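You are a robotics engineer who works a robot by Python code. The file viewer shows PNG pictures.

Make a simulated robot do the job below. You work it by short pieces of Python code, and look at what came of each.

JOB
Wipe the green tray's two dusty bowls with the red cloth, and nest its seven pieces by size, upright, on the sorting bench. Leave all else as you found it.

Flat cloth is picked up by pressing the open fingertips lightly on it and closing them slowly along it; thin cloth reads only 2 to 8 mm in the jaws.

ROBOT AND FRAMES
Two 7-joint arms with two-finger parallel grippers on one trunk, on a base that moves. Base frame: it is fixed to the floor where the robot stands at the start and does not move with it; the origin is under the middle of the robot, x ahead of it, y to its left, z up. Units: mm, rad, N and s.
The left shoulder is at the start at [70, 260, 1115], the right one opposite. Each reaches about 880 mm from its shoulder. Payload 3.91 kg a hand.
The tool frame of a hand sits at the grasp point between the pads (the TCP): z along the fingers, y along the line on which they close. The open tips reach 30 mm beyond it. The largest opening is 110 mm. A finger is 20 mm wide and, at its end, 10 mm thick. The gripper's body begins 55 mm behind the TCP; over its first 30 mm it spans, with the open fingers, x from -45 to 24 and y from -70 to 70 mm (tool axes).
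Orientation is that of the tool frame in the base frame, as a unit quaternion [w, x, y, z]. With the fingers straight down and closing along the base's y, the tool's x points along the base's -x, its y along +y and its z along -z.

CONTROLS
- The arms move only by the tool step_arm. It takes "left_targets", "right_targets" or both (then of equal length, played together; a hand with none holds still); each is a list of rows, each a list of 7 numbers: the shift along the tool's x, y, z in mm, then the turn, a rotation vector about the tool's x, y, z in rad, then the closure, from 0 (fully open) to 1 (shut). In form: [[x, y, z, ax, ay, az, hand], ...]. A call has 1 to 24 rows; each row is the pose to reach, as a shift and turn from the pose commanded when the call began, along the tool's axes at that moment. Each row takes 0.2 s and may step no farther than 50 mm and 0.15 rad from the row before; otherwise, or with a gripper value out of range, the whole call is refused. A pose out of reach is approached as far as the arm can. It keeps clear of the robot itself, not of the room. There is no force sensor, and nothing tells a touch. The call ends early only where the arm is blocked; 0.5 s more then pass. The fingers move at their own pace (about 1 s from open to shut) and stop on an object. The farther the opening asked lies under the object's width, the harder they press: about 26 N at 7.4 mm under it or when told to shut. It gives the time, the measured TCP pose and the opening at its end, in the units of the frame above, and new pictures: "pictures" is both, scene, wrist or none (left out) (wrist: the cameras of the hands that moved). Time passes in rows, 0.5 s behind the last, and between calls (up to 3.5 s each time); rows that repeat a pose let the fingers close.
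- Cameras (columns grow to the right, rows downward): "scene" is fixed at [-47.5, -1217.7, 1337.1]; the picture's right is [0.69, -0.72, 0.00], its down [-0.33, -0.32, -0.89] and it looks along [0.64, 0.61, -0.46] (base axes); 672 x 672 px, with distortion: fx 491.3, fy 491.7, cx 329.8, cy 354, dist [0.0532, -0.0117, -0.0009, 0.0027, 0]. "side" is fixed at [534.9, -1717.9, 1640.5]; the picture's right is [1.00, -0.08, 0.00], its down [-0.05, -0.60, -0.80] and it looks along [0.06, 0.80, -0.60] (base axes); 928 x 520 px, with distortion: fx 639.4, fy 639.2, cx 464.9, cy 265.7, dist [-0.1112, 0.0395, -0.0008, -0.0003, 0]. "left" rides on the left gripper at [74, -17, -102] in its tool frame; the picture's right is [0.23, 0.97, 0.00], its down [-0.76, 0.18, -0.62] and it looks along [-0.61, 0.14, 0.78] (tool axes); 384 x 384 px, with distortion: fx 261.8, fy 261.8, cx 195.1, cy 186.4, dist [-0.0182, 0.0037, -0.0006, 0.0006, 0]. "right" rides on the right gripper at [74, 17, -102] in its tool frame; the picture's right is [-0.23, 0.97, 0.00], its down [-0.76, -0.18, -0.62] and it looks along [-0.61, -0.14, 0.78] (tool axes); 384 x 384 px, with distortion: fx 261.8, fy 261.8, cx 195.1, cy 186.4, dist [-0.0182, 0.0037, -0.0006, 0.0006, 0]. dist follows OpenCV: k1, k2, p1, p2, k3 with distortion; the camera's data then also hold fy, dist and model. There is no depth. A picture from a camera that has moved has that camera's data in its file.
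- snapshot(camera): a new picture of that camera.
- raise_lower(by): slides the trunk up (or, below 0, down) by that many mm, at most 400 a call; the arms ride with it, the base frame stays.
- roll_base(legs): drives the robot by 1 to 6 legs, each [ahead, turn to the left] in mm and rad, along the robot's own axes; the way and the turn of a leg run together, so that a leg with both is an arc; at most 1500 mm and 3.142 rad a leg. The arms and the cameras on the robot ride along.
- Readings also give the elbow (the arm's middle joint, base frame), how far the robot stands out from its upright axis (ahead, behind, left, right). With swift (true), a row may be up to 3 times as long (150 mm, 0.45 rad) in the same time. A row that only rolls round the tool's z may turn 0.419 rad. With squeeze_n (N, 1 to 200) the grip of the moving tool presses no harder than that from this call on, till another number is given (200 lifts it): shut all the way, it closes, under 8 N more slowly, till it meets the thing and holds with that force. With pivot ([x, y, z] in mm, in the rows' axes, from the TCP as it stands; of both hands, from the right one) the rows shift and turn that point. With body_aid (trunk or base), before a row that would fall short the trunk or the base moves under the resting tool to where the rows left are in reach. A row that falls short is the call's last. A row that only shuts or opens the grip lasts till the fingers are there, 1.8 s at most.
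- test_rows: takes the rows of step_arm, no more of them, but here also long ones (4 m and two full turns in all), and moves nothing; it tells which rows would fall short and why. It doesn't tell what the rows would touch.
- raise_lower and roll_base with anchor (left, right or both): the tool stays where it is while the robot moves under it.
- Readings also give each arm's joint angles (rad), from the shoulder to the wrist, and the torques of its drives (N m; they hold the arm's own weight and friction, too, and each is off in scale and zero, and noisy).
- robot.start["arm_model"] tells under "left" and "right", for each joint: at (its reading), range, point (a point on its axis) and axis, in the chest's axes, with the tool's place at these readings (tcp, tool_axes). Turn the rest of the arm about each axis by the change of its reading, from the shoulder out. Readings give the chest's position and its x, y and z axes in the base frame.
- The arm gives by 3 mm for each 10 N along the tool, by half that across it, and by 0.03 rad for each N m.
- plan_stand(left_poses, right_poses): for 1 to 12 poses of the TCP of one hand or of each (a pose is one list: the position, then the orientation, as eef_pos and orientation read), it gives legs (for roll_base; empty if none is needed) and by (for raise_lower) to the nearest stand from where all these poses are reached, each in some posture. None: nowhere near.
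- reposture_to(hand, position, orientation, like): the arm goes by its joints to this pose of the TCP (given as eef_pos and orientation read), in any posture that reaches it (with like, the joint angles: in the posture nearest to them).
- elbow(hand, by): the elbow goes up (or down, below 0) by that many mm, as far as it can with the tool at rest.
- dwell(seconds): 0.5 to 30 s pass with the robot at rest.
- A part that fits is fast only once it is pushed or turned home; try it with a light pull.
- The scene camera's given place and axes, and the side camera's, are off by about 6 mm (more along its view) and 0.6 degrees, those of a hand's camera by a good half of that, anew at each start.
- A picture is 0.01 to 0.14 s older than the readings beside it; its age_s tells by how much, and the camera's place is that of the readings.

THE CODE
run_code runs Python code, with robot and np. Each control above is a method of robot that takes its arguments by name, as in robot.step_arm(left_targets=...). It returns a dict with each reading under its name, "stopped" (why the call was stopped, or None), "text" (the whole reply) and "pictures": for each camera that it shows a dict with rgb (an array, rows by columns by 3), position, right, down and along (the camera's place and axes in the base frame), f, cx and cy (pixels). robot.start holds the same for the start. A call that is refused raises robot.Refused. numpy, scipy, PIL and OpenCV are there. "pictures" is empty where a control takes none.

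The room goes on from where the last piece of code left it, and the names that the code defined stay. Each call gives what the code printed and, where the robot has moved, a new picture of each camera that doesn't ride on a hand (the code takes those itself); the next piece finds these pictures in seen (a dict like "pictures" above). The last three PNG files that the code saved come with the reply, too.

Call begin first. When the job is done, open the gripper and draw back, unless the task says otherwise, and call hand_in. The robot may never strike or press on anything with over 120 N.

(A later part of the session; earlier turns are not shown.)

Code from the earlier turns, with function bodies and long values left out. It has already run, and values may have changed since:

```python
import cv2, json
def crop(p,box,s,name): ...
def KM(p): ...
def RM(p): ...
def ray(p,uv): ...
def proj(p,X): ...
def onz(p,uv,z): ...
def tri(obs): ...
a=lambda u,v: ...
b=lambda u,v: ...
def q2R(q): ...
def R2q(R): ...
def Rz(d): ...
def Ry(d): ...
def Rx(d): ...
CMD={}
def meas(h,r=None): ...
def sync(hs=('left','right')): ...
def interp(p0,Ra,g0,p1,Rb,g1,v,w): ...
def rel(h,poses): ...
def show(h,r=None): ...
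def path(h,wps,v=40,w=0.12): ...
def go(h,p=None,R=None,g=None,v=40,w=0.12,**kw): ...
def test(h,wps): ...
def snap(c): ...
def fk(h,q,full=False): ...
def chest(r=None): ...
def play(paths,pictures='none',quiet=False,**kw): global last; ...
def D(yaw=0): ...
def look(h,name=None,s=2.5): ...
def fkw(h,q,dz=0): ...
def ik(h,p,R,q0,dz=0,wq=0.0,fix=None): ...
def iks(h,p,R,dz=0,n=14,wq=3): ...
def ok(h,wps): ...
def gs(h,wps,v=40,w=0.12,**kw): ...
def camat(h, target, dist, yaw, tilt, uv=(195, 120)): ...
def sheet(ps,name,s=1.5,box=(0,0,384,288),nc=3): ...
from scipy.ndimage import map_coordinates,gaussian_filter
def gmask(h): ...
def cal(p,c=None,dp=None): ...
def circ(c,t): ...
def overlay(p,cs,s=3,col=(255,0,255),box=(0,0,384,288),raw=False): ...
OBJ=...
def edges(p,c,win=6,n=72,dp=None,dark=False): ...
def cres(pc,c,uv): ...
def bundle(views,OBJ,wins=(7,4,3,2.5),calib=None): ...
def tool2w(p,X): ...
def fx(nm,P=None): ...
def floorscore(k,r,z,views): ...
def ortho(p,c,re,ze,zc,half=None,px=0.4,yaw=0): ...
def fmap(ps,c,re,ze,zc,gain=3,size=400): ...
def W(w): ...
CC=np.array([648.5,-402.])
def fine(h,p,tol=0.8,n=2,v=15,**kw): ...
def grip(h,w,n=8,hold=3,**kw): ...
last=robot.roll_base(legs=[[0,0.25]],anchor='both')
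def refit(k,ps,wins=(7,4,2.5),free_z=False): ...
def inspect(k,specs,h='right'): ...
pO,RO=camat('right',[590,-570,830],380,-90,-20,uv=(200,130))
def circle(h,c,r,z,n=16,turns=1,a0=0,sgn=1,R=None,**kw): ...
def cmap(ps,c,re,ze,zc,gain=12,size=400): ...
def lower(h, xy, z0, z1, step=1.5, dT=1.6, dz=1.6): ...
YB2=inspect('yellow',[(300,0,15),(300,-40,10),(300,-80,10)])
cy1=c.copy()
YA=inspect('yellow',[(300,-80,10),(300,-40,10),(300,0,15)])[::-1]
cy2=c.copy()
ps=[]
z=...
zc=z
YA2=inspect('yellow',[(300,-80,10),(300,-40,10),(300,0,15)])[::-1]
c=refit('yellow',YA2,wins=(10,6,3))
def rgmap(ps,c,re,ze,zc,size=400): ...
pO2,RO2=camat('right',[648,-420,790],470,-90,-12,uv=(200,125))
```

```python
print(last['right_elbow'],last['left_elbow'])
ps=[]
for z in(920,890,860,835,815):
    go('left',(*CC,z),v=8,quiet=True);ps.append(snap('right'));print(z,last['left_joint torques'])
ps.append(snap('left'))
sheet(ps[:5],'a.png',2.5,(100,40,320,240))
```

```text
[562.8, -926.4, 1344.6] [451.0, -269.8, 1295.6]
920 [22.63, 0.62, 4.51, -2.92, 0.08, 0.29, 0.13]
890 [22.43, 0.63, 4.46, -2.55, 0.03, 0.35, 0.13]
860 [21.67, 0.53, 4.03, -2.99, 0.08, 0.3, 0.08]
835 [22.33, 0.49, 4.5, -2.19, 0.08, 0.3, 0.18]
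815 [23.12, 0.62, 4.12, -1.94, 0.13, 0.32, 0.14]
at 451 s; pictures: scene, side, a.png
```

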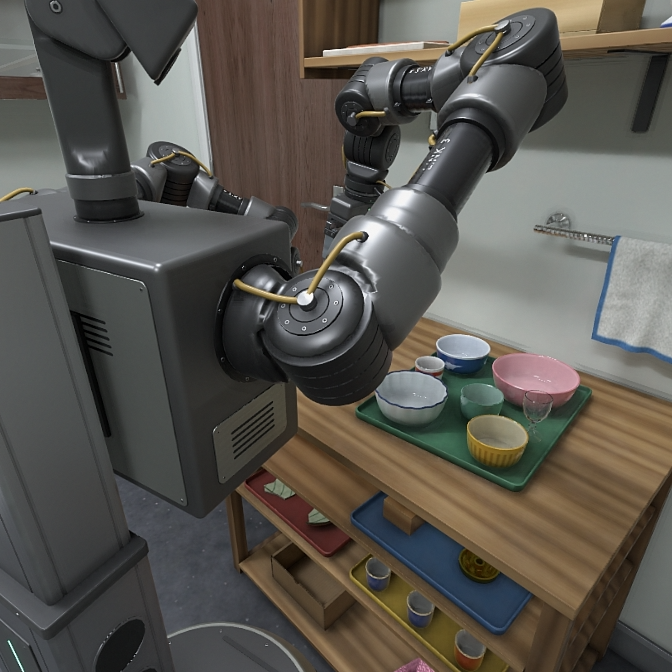

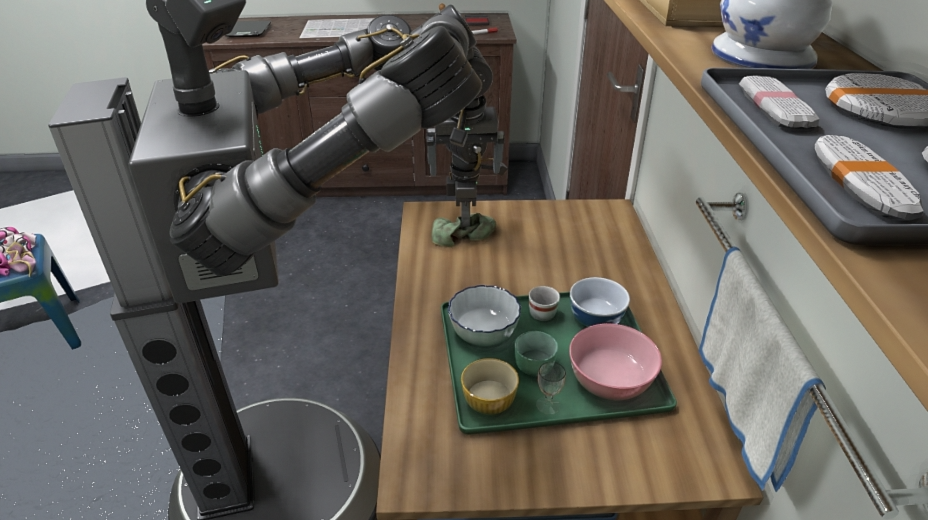

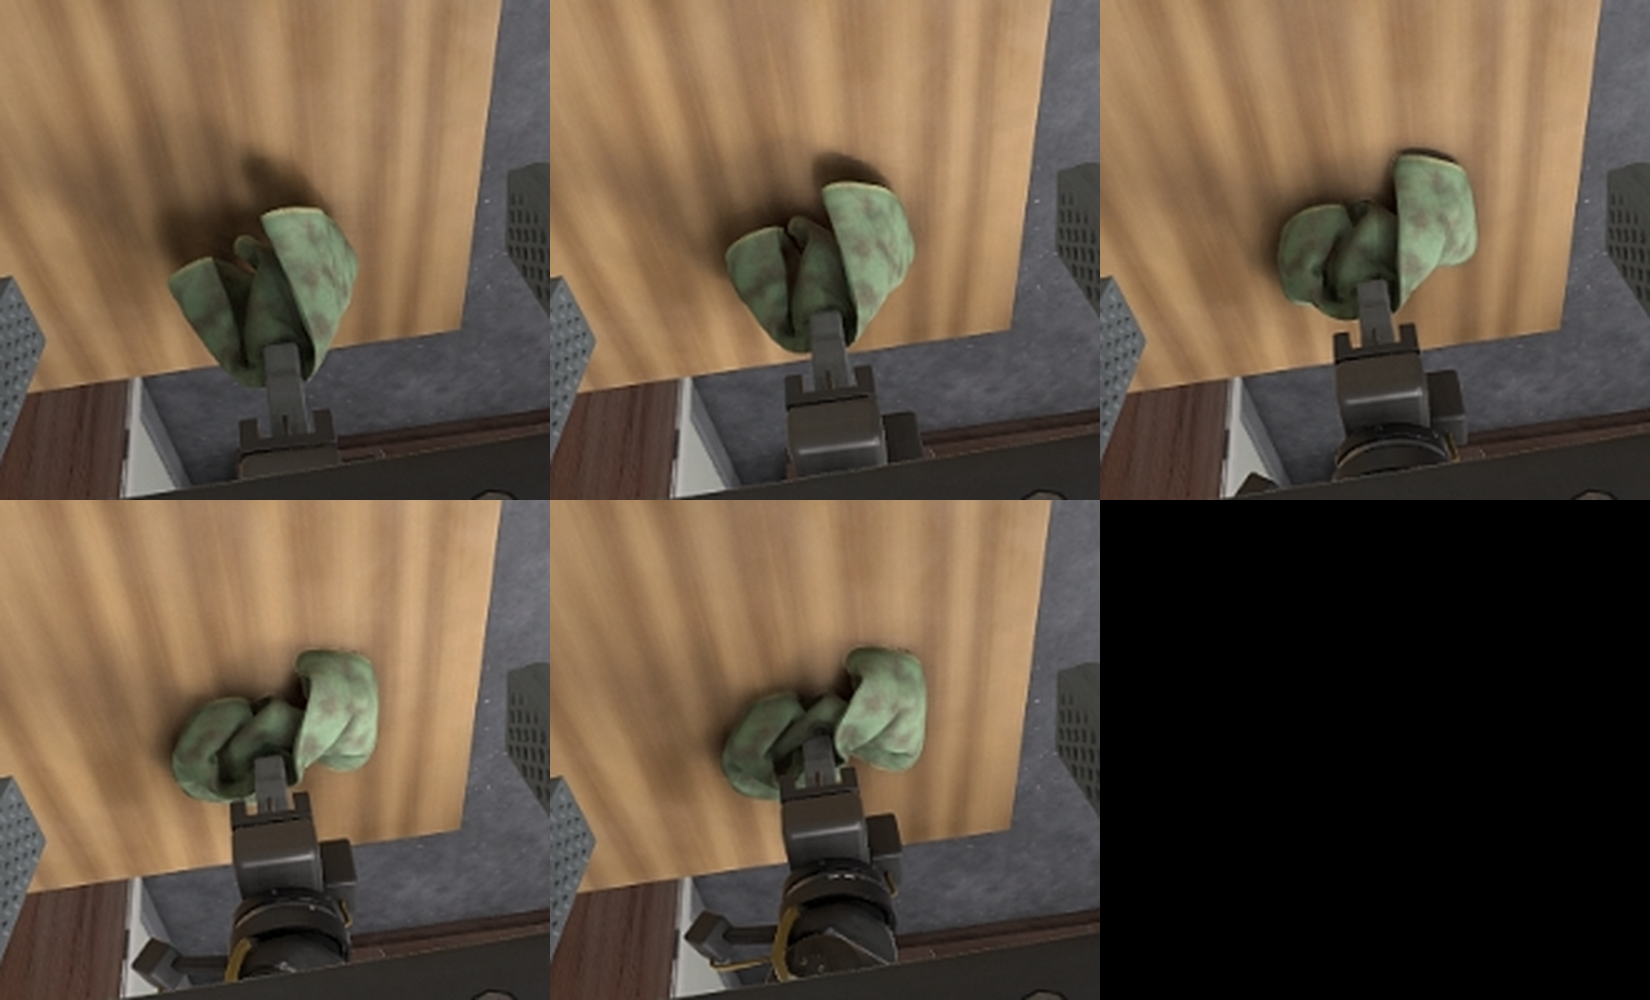

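```python
ps=[]
for d,z in[((60,0),815),((130,0),806),((60,0),803),((-30,0),803),((-50,0),803),((0,0),803)]:
    if not ok('left',[((CC[0]+d[0],CC[1]+d[1]-30,z),None)]): continue
    go('left',(CC[0]+d[0],CC[1]+d[1]-30,z),v=12,quiet=True);ps.append(snap('right'));print(z,meas('left')[0],last['left_joint torques'],last['left_gripper_width'])
sheet(ps,'a.png',2,(50,30,330,240))
```

```text
815 [ 707.2 -434.   816.6] [24.07, 1.25, 3.16, -3.04, 0.1, 0.3, 0.18] 4.1
806 [ 778.  -431.7  807.5] [24.47, -0.14, -0.59, -5.46, 0.09, 0.3, 0.13] 4.1
803 [ 709.3 -434.2  804. ] [22.34, 0.53, 2.81, -2.26, -0.16, 0.66, 0.09] 4.1
803 [ 619.4 -433.7  803.9] [19.46, 0.69, 3.8, -0.68, -0.23, 0.53, 0.15] 4.1
803 [ 597.2 -432.9  804.6] [19.35, -0.38, 4.02, -0.99, -0.22, 0.59, 0.08] 4.1
803 [ 648.2 -433.2  804.2] [21.2, 0.74, 3.92, -1.51, 0.16, 0.04, 0.16] 4.1
at 461 s; pictures: scene, side, a.png
```

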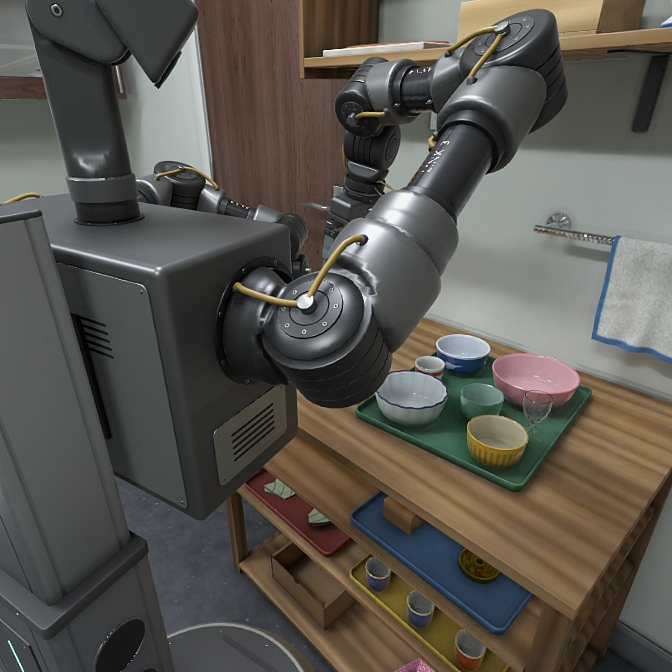

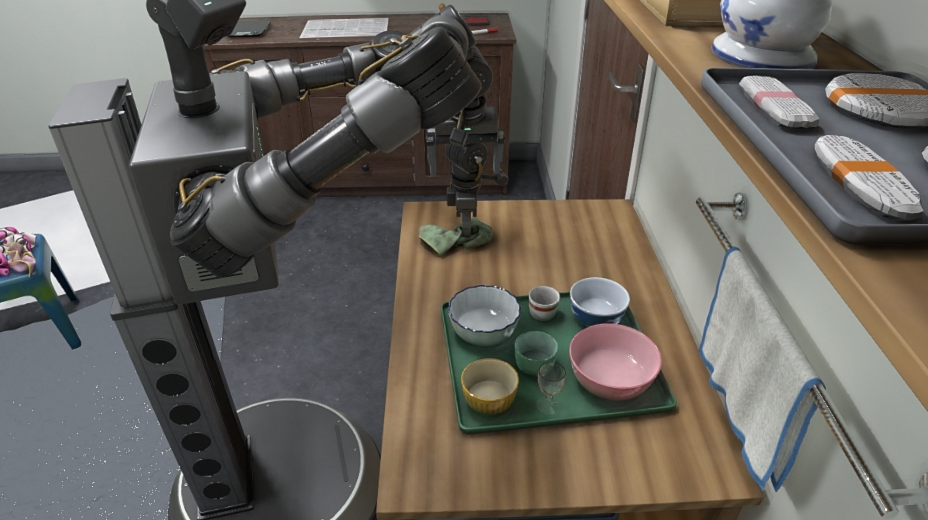

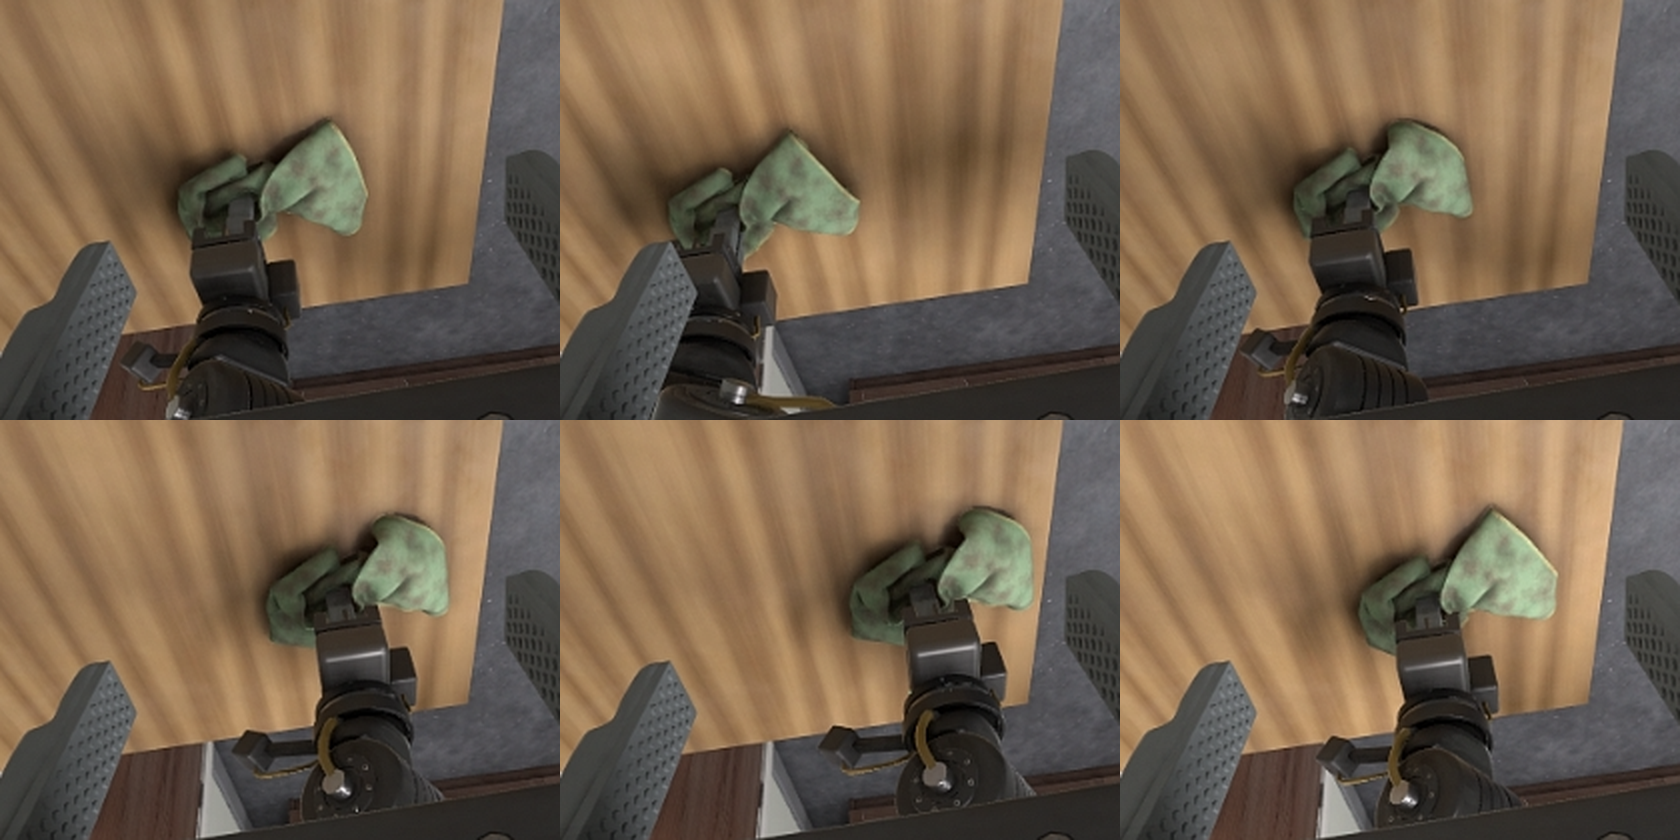

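```python
go('left',(CC[0]+15,CC[1]+5,806),v=10)
grip('left',60,8,1)
go('left',(CC[0]+15,CC[1]+5,900),v=12)
pa=look('right')
p,R=camat('left',(650,-405,765),330,0,18,uv=(195,105));gs('left',[(p,R,0)]);pb=look('left')
sheet([pa,pb],'a.png',2.3)
```

```text
left t 462.2 pos [ 661.3 -397.4  805.5] err [-2.2 -0.4 -0.5] rerr [ 0.002 -0.004 -0.   ] w 4.1 stop None
left t 464.4 pos [ 661.7 -397.   805.5] err [-1.8  0.  -0.5] rerr [ 0.002 -0.002 -0.   ] w 60.1 stop None
left t 466.5 pos [ 662.7 -398.3  900.2] err [-0.8 -1.3  0.2] rerr [ 0.002 -0.002 -0.   ] w 60.2 stop None
left t 467.6 pos [ 625.8 -396.5  973.7] err [-2.141 -1.036  0.073] rerr [ 0.005 -0.003 -0.003] w 110.0 stop None
at 468 s; pictures: scene, side, a.png
```

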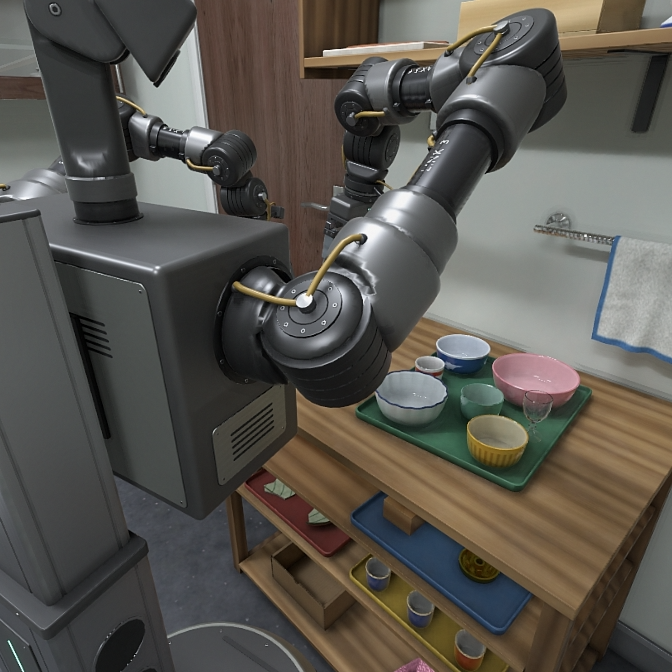

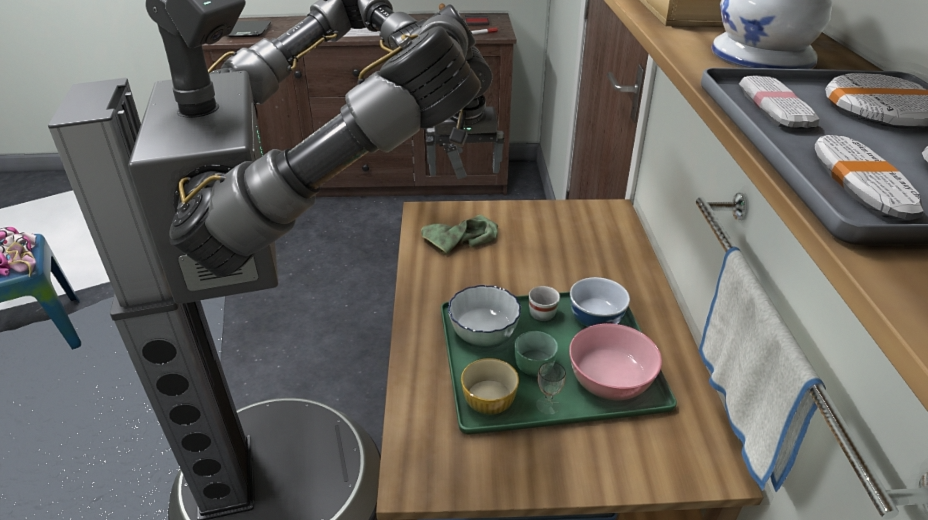

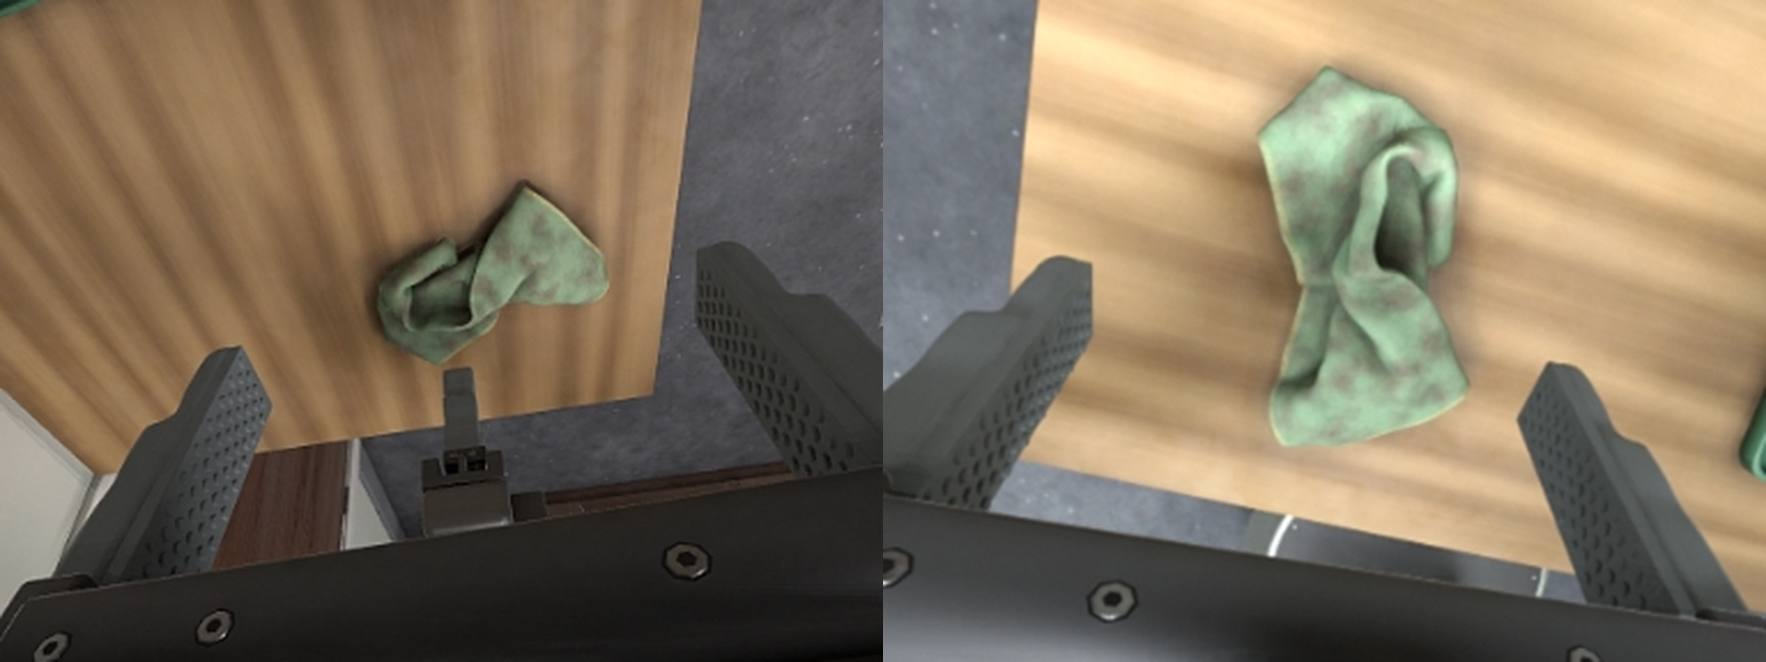

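```python
pc=cal(pb)
H=onz(pc,np.array([(1285-883,445),(1380-883,432),(1468-883,392)])/2.3,768);print(H)
print(tri([(pc,((1468-883)/2.3,388/2.3)),(cal(pa),(525/2.3,183/2.3))]),tri([(pc,((1280-883)/2.3,442/2.3)),(cal(pa),(607/2.3,290/2.3))]))
u=H[2]-H[0];u[2]=0;u/=np.linalg.norm(u);nrm=np.array([-u[1],u[0],0]);print(u,nrm)
yaw=np.degrees(np.arctan2(-u[1],-u[0]));print(yaw)
g=H[1]+nrm*28
gs('left',[((g[0],g[1],860),D(yaw),W(36))]);pa=look('left')
go('left',(g[0],g[1],806),v=12)
for z in np.arange(802,788,-2.):
    go('left',(g[0],g[1],z),quiet=True);p,R=meas('left');print(z,p,round(p[2]-z,1),last['left_joint torques'])
    if p[2]-z>2.5: break
pb=look('left')
grip('left',0,12,2)
go('left',(g[0],g[1],850),v=10)
sheet([pa,pb,look('left')],'a.png')
```

```text
[[ 536.158 -407.543  768.   ]
 [ 554.376 -459.747  768.   ]
 [ 587.647 -503.438  768.   ]]
(array([ 590.86 , -501.973,  770.198]), [0.4, 0.4]) (array([ 540.701, -403.504,  778.685]), [1.0, 1.0])
[ 0.473 -0.881  0.   ] [0.881 0.473 0.   ]
118.23261160753194
left t 472.3 pos [ 578.7 -445.9  857.4] err [-0.345  0.601 -2.6  ] rerr [0.003 0.001 0.001] w 36.2 stop None
left t 473.8 pos [ 578.7 -445.3  806.7] err [-0.345  1.201  0.7  ] rerr [0.003 0.001 0.001] w 36.2 stop None
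802.0 [ 578.  -448.1  801.9] -0.1 [19.69, -0.09, 4.34, -0.9, 0.01, 0.39, 0.11]
800.0 [ 578.4 -446.9  801. ] 1.0 [19.51, 0.05, 4.23, -0.9, -0.03, 0.36, 0.13]
798.0 [ 577.8 -447.1  800.1] 2.1 [18.24, 0.52, 3.16, -0.65, -0.11, 0.46, 0.11]
796.0 [ 577.8 -446.8  797.5] 1.5 [16.81, 0.68, 2.44, -0.97, -0.1, 0.47, 0.13]
794.0 [ 577.8 -446.9  797. ] 3.0 [15.39, 0.25, 1.82, -1.05, -0.09, 0.49, 0.14]
left t 481.1 pos [ 578.3 -446.5  797.3] err [-0.745  0.001  3.3  ] rerr [ 0.008 -0.01  -0.001] w 2.8 stop None
left t 482.8 pos [ 578.6 -447.1  848.8] err [-0.445 -0.599 -1.2  ] rerr [ 0.002 -0.001 -0.001] w 2.5 stop None
at 483 s; pictures: scene, side, a.png
```

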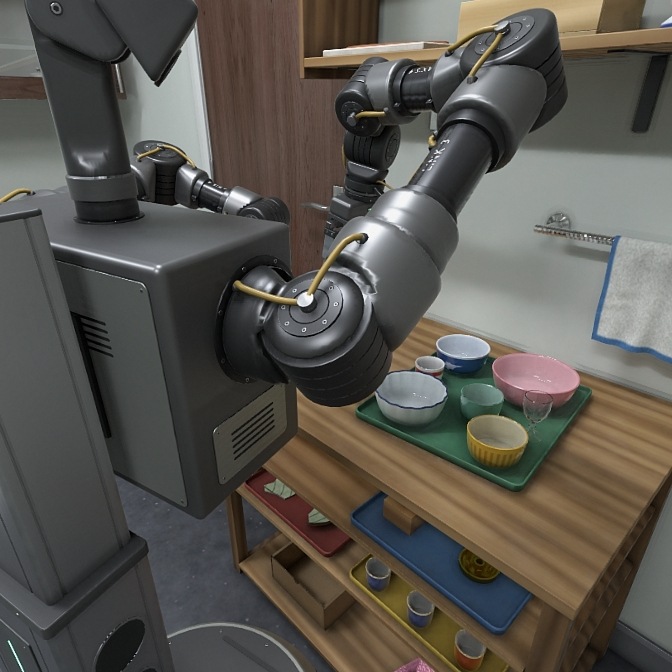

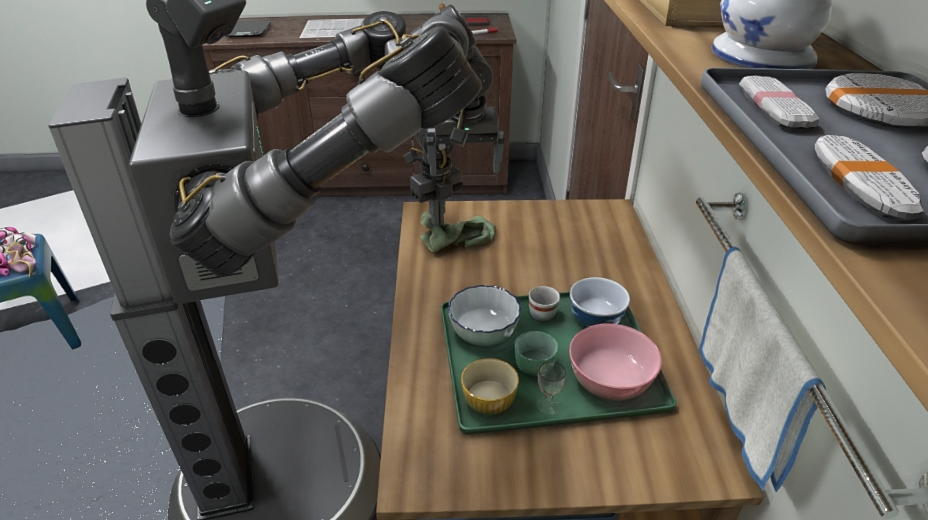

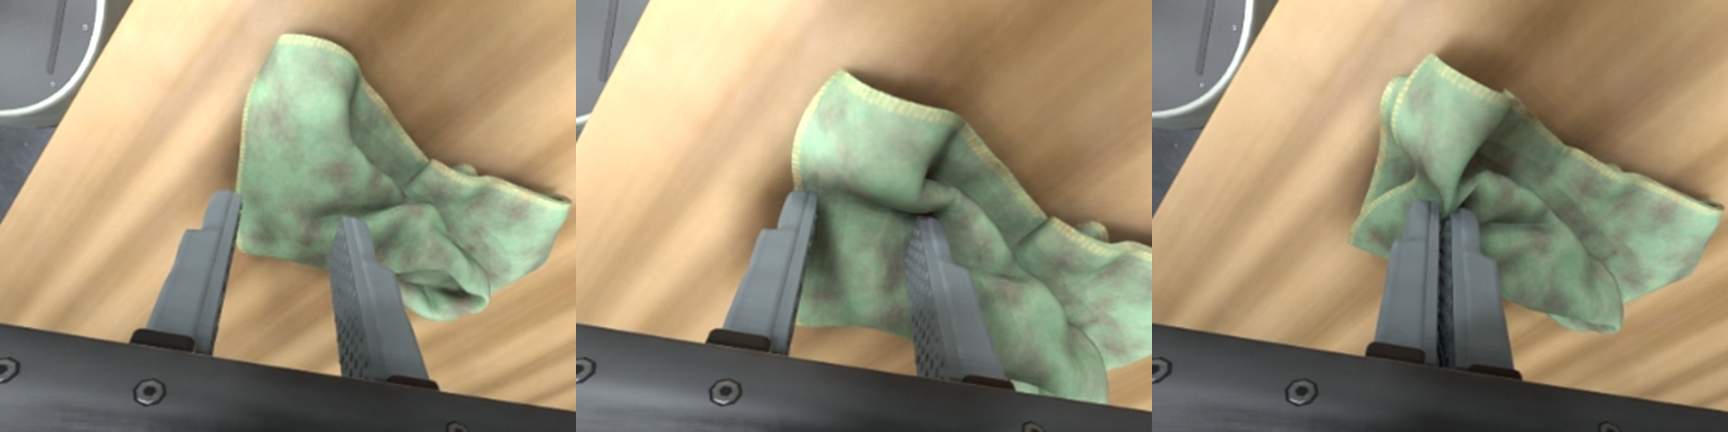

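```python
gs('left',[((640,-420,960),D(100)),((700,-400,1050),D(86))],v=12,w=0.06)
sheet([look('left'),look('right')],'a.png',2.3);print(last['left_joint angles'],last['left_elbow'])
crop(snap('side'),(380,60,580,280),4,'b.png')
```

```text
left t 487.5 pos [ 699.  -401.5 1051.9] err [-1.  -1.5  1.9] rerr [ 0.003 -0.006  0.003] w 2.4 stop None
[2.147, 0.138, -2.19, 1.185, -1.309, 0.716, 0.689] [457.1, -333.2, 1324.3]
at 489 s; pictures: scene, side, a.png, b.png
```

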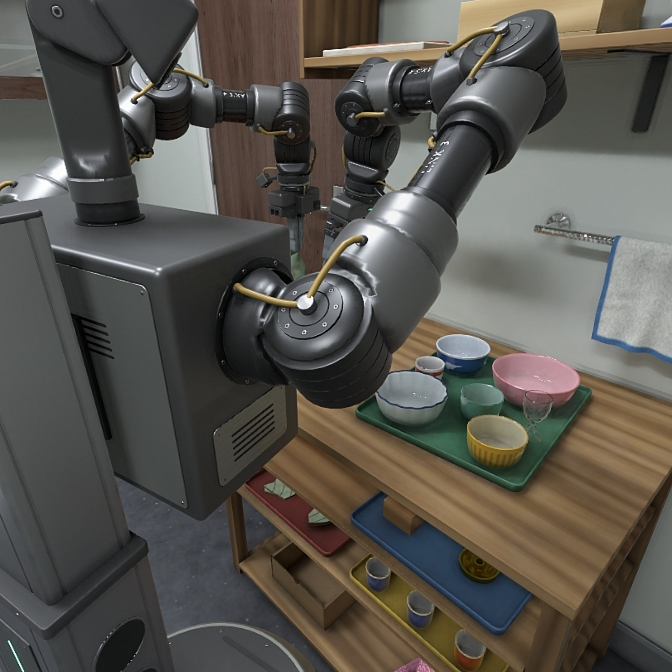

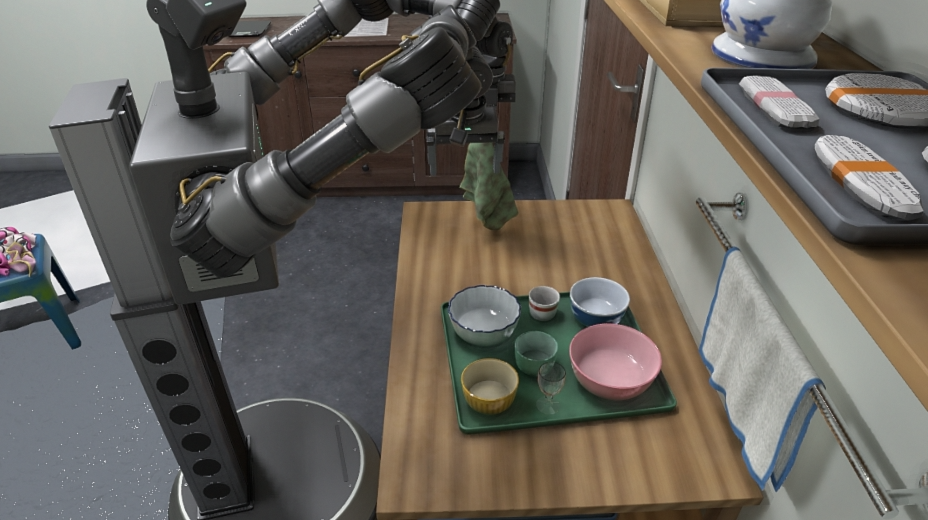

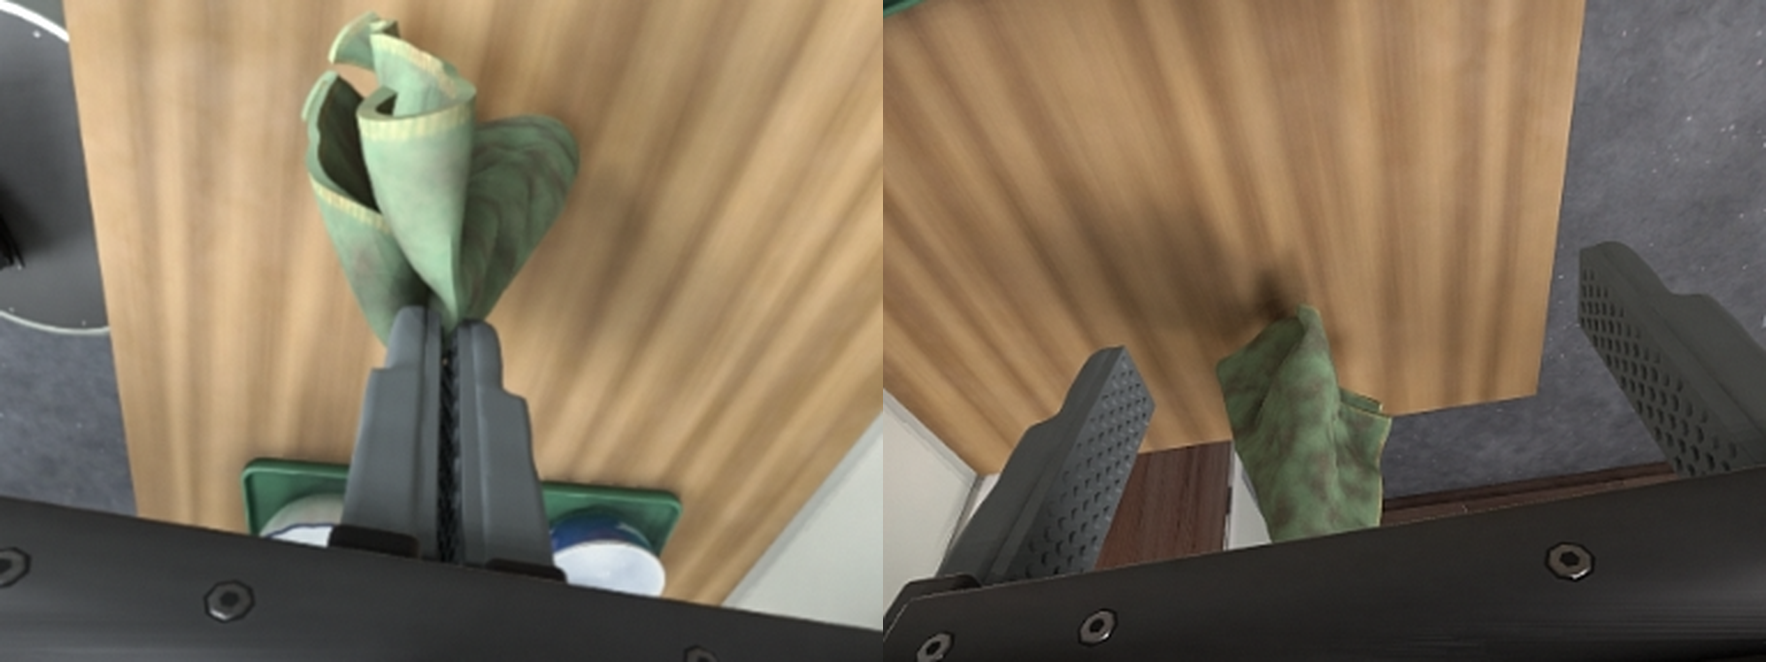

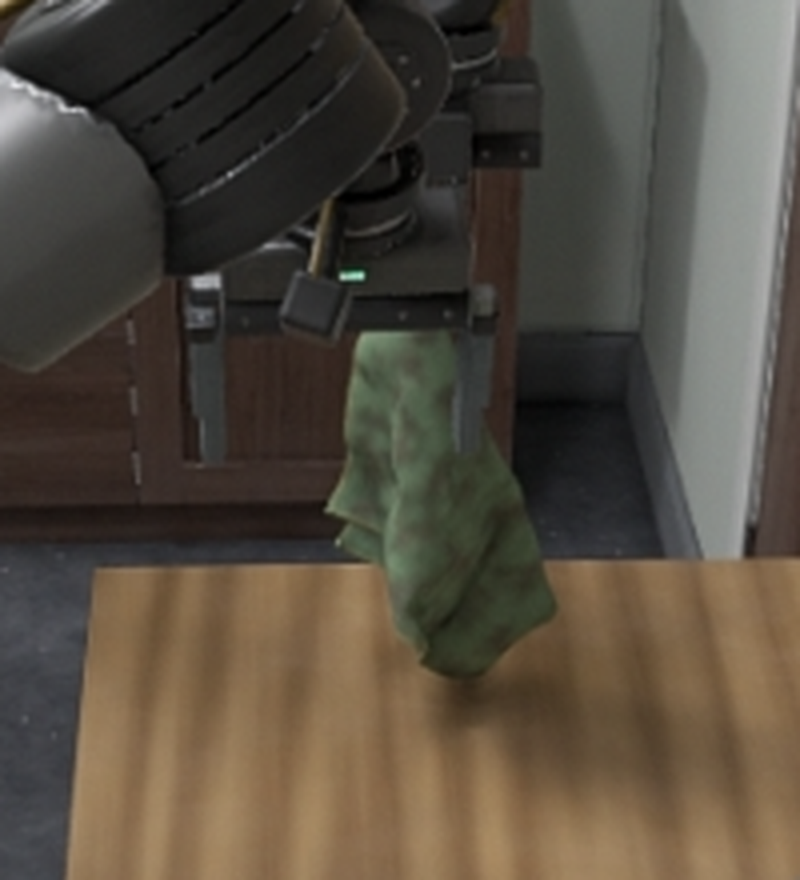

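```python
gs('right',[((620,-720,1050),RO2)])
gs('left',[((650,-430,1070),D(130)),((620,-440,1070),D(176))],v=15,w=0.08)
last=robot.dwell(seconds=2)
p,R=camat('right',(620,-470,930),290,-90,-35,uv=(200,125));print(p)
gs('right',[(p,R)])
pa=look('right');pb=look('left');sheet([pa,pb],'a.png',2.3);print(last['left_joint angles'],last['right_joint angles'])
```

```text
right t 493.3 pos [ 619.3 -719.6 1048.2] err [-0.7  0.4 -1.8] rerr [-0.001 -0.005  0.002] w 110.2 stop None
left t 498.1 pos [ 619.7 -440.7 1069.8] err [-0.3 -0.7 -0.2] rerr [ 0.006 -0.    -0.004] w 2.5 stop None
[ 614.605 -601.648 1032.81 ]
right t 501.7 pos [ 615.7 -603.5 1033.9] err [ 1.095 -1.852  1.09 ] rerr [-0.     0.     0.003] w 110.2 stop None
[2.276, 0.246, -2.077, 1.634, -1.227, 0.654, 2.623] [1.962, 0.428, -1.726, 1.955, -0.831, 0.187, 1.885]
at 502 s; pictures: scene, side, a.png
```

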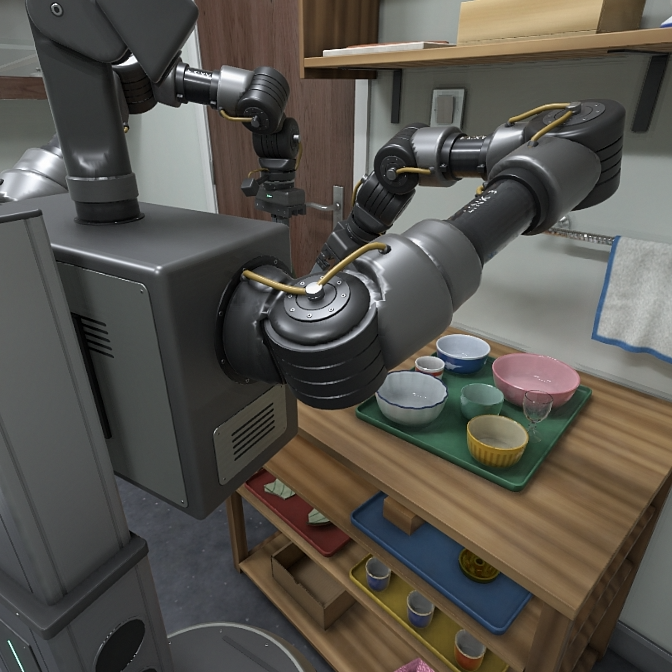

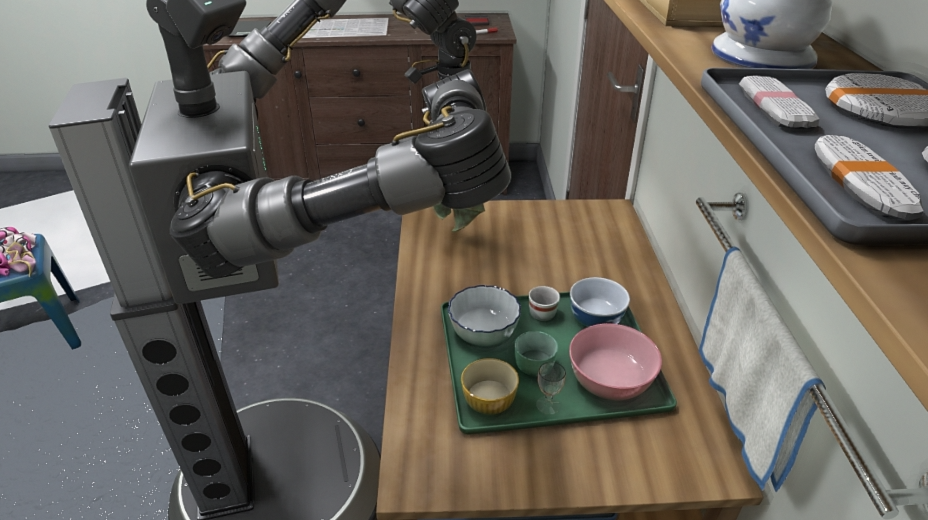

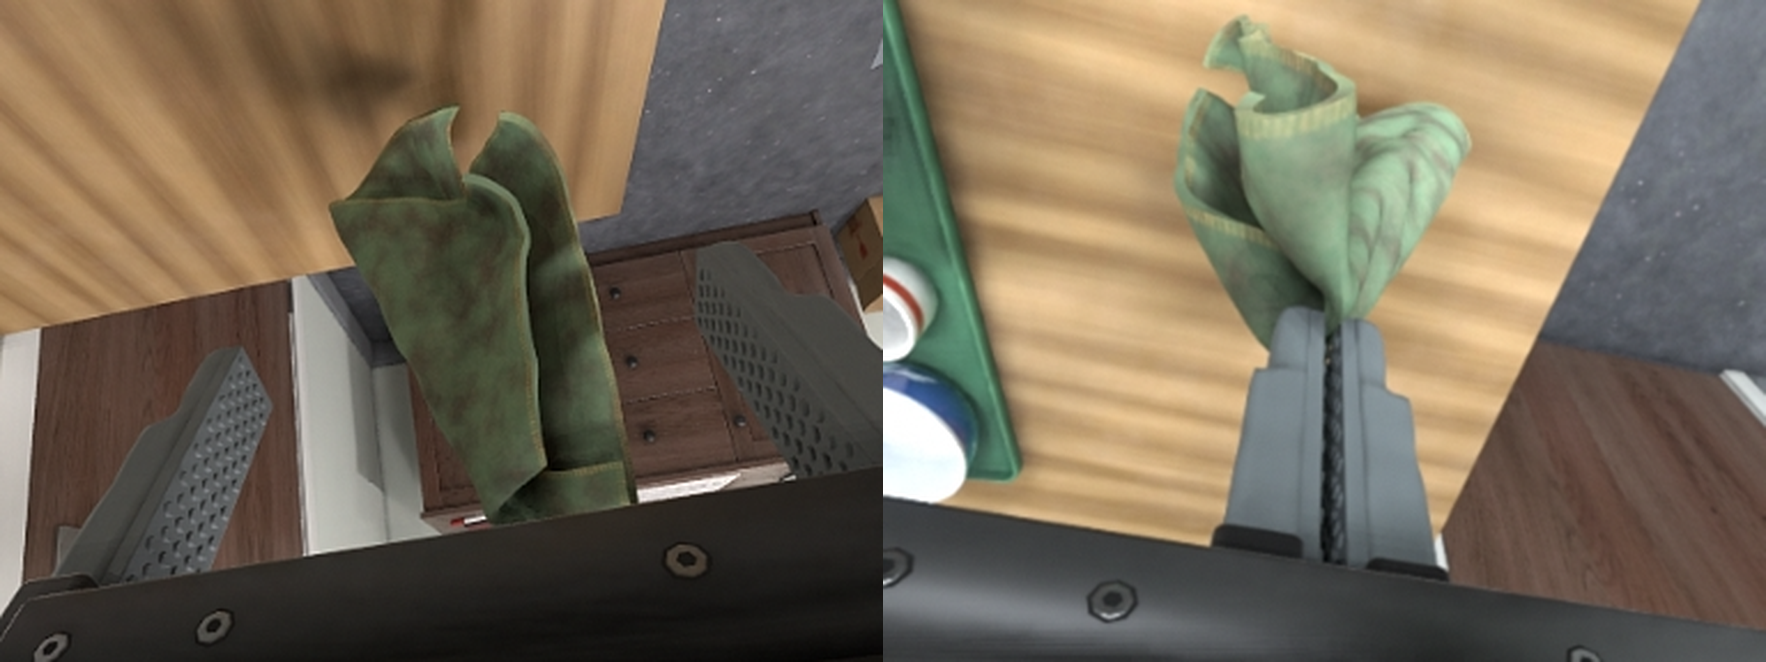

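```python
p,R=camat('right',(620,-440,920),340,-90,-50,uv=(200,112));print(p)
gs('right',[(p,R)])
CV=[]
for yw in(176,131,86,41,-4,-49):
    gs('left',[(None,D(yw))],w=0.1,quiet=True);last=robot.dwell(seconds=1);q=look('right');q['L']=meas('left');CV.append(q)
sheet(CV,'a.png',2.6,(90,0,310,250))
```

```text
[ 613.977 -637.872 1012.954]
right t 504.7 pos [ 612.8 -636.5 1012.8] err [-1.177  1.372 -0.154] rerr [-0.001 -0.001 -0.001] w 110.2 stop None
at 523 s; pictures: scene, side, a.png
```

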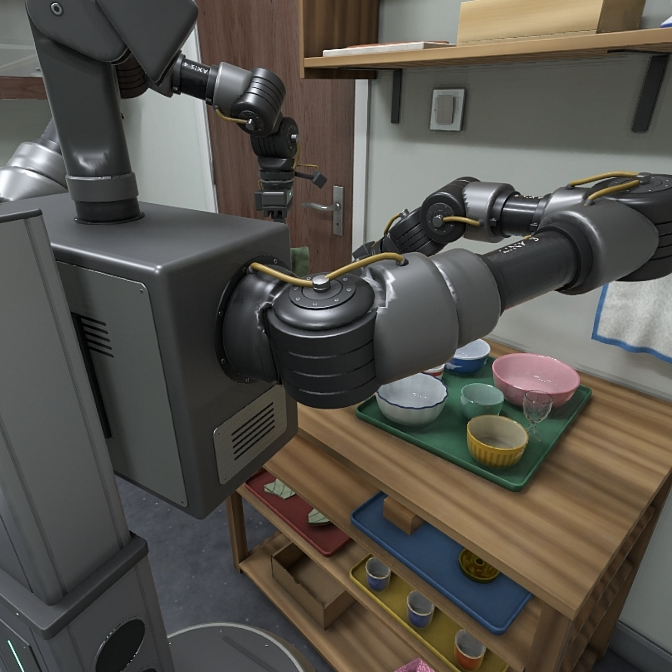

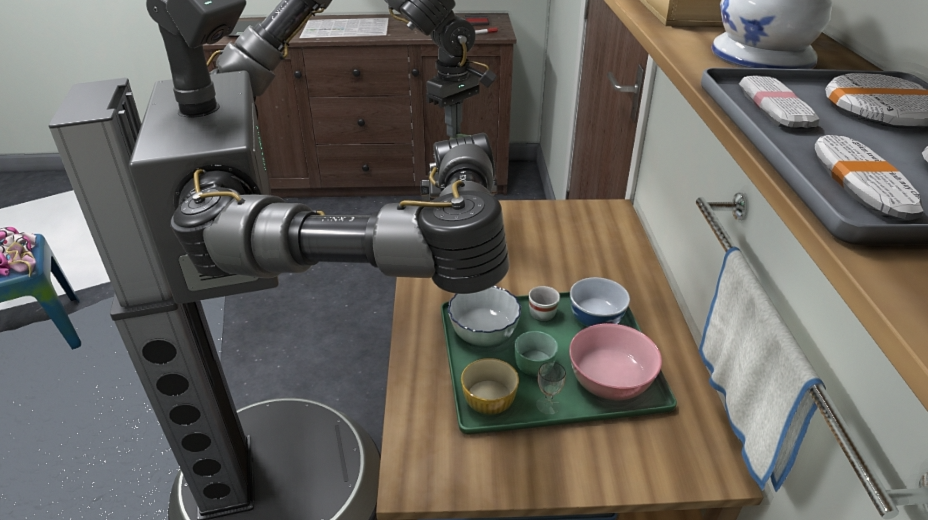

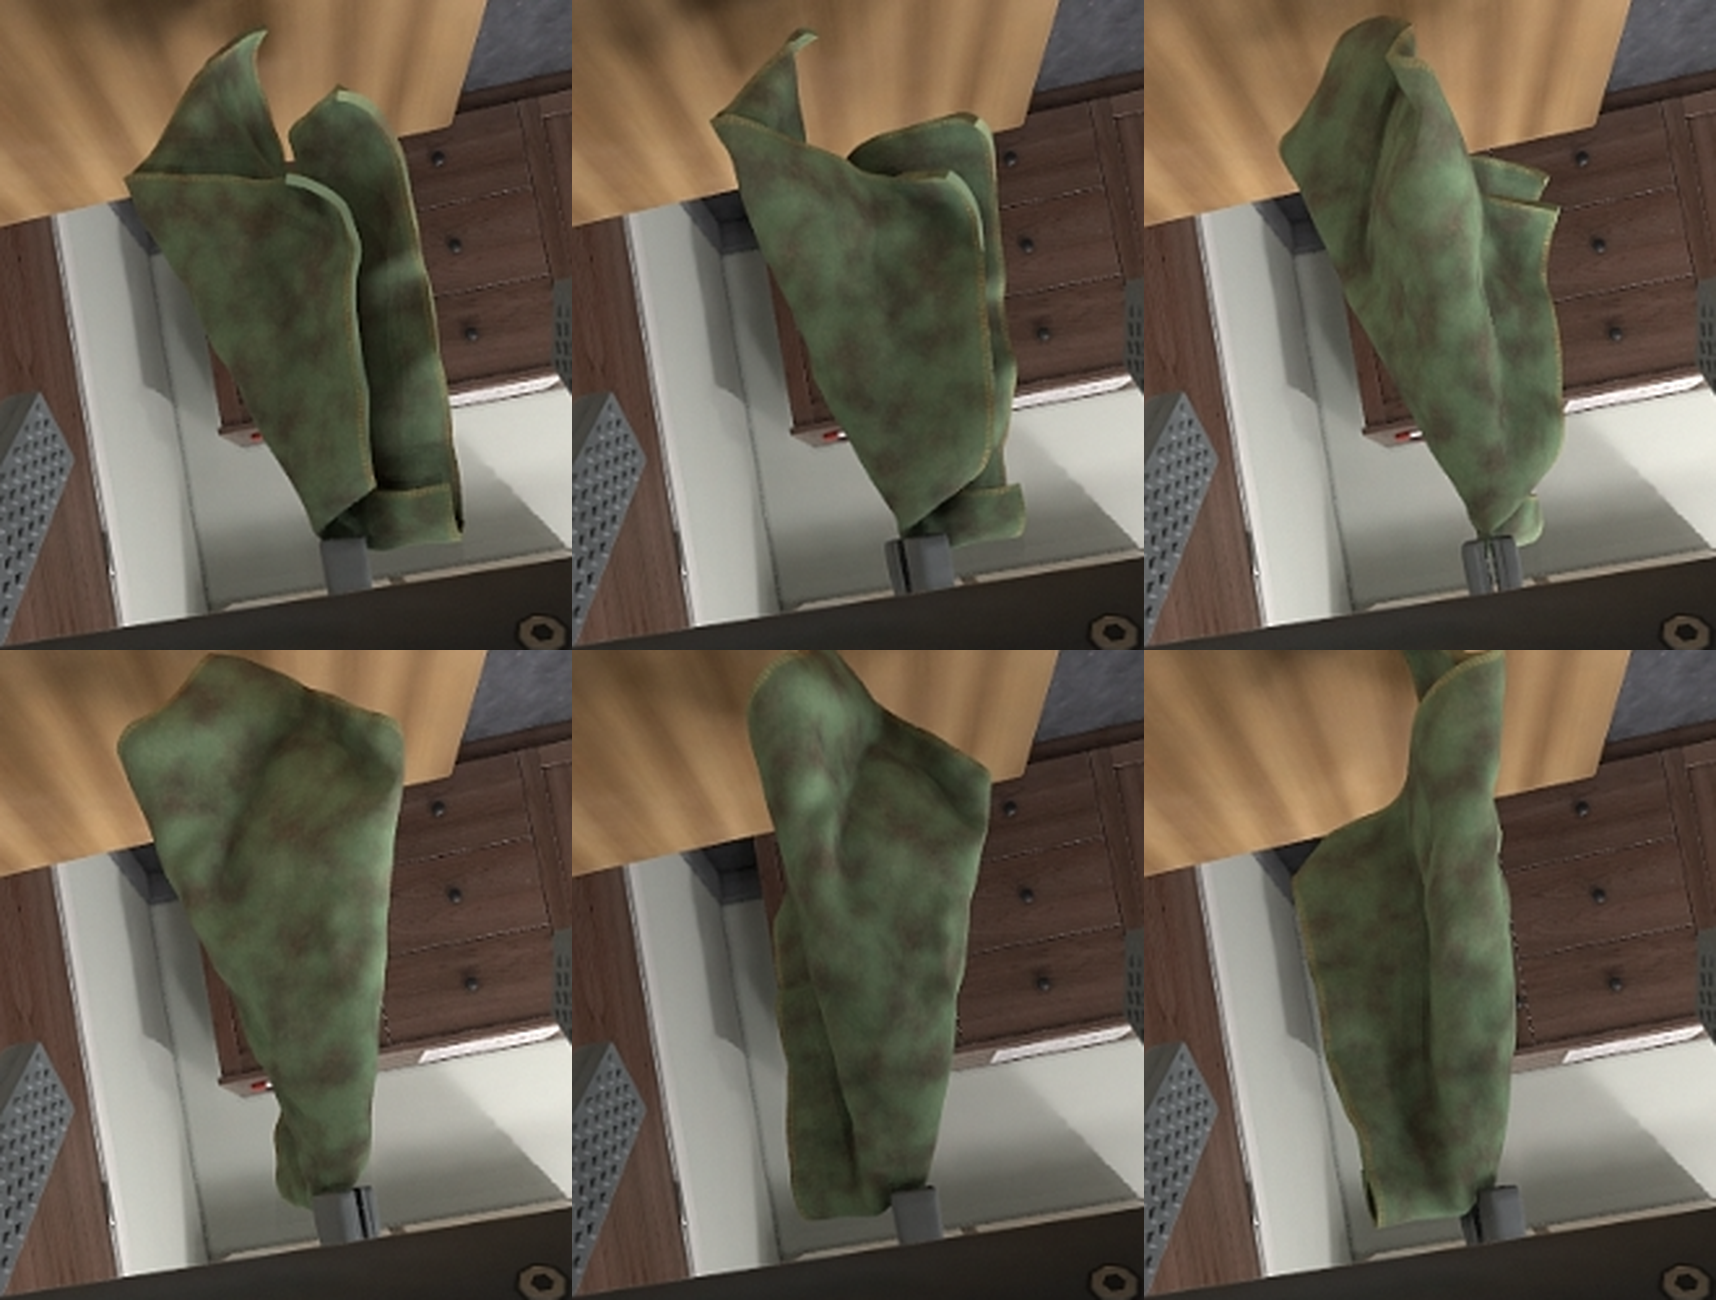

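```python
def inL(q):
    pc=cal(q);p,R=q['L']
    return dict(pc,position=R.T@(pc['position']-p),right=R.T@pc['right'],down=R.T@pc['down'],along=R.T@pc['along'])
def px(i,u,v): return (90+(u-572*(i%3))/2.6-.3,(v-650*(i//3))/2.6-.3)
PT={}
for n,o in{'B':[(0,288,177),(1,948,173),(2,1558,210)],'A':[(0,338,90),(1,974,117),(2,1548,178)],'C':[(0,266,32),(1,816,38)],'Bfold':[(0,128,180),(1,712,120),(2,1392,58)],'Btop':[(0,375,487),(1,985,470)],'P':[(0,447,484),(1,1022,484),(2,1535,494)]}.items():
    X,e=tri([(inL(CV[i]),px(i,u,v)) for i,u,v in o]);PT[n]=X;print(n,X,e,'world at yaw176',np.array([620,-440,1070])+D(176)@X)
```

```text
B [  2.589 -60.352 174.957] [3.3, 3.4, 3.3] world at yaw176 [ 613.207 -500.025  895.043]
A [ 26.57  -63.121 202.981] [3.8, 4.7, 3.6] world at yaw176 [ 589.092 -501.114  867.019]
C [  9.716  12.637 285.277] [0.2, 0.2] world at yaw176 [ 611.189 -426.716  784.723]
Bfold [-69.193   1.341 217.12 ] [2.1, 2.2, 0.3] world at yaw176 [ 689.118 -443.489  852.88 ]
Btop [ 19.107 -33.786  51.766] [1.4, 1.4] world at yaw176 [ 598.583 -472.371 1018.234]
P [ 47.994 -32.534  45.496] [1.1, 1.6, 0.8] world at yaw176 [ 569.854 -469.107 1024.504]
at 523 s; pictures: none, as the robot has not moved
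```

```python
gs('left',[(None,D(40)),(None,D(120)),(None,D(190))],w=0.1);last=robot.dwell(seconds=2)
pL,RL=meas('left');Bw=pL+RL@PT['B'];Aw=pL+RL@PT['A'];print(Bw,Aw)
RG=Rz(-90)@Ry(58)@D(0);print(RG)
zg=RG[:,2]
gs('right',[(Bw+[45,0,0]-zg*85,RG,W(50))]);pa=look('right')
gs('right',[(Bw+[-10,0,0]-zg*60,RG,W(50))]);pb=look('right')
def mark(p,P,s=2):
    im=cv2.resize(p['rgb'],None,fx=s,fy=s,interpolation=cv2.INTER_CUBIC)
    for u in proj(cal(p),np.array(P,float).reshape(-1,3)): cv2.drawMarker(im,(int((u[0]+.5)*s),int((u[1]+.5)*s)),(255,0,255),cv2.MARKER_CROSS,10,1)
    return im
sheet([mark(pa,[Bw,Aw]),mark(pb,[Bw,Aw])],'a.png',1,(0,0,768,576))
```

```text
left hand would fall short: row 3 (row 3: joint 3, 7 at its end (1 is at the shoulder); short by 2.0 mm and 0.157 rad; another posture of the arm reaches the last pose; with body_aid the robot looks for a place from which the rows are in reach)
Traceback (most recent call last):
  File "code56", line 2, in <module>
    gs('left',[(None,D(40)),(None,D(120)),(None,D(190))],w=0.1);last=robot.dwell(seconds=2)
    ~~^^^^^^^^^^^^^^^^^^^^^^^^^^^^^^^^^^^^^^^^^^^^^^^^^^^^^^^^^
  File "code17", line 8, in gs
    assert ok(h,wps)
           ~~^^^^^^^
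AssertionError
at 524 s; pictures: scene, side
```

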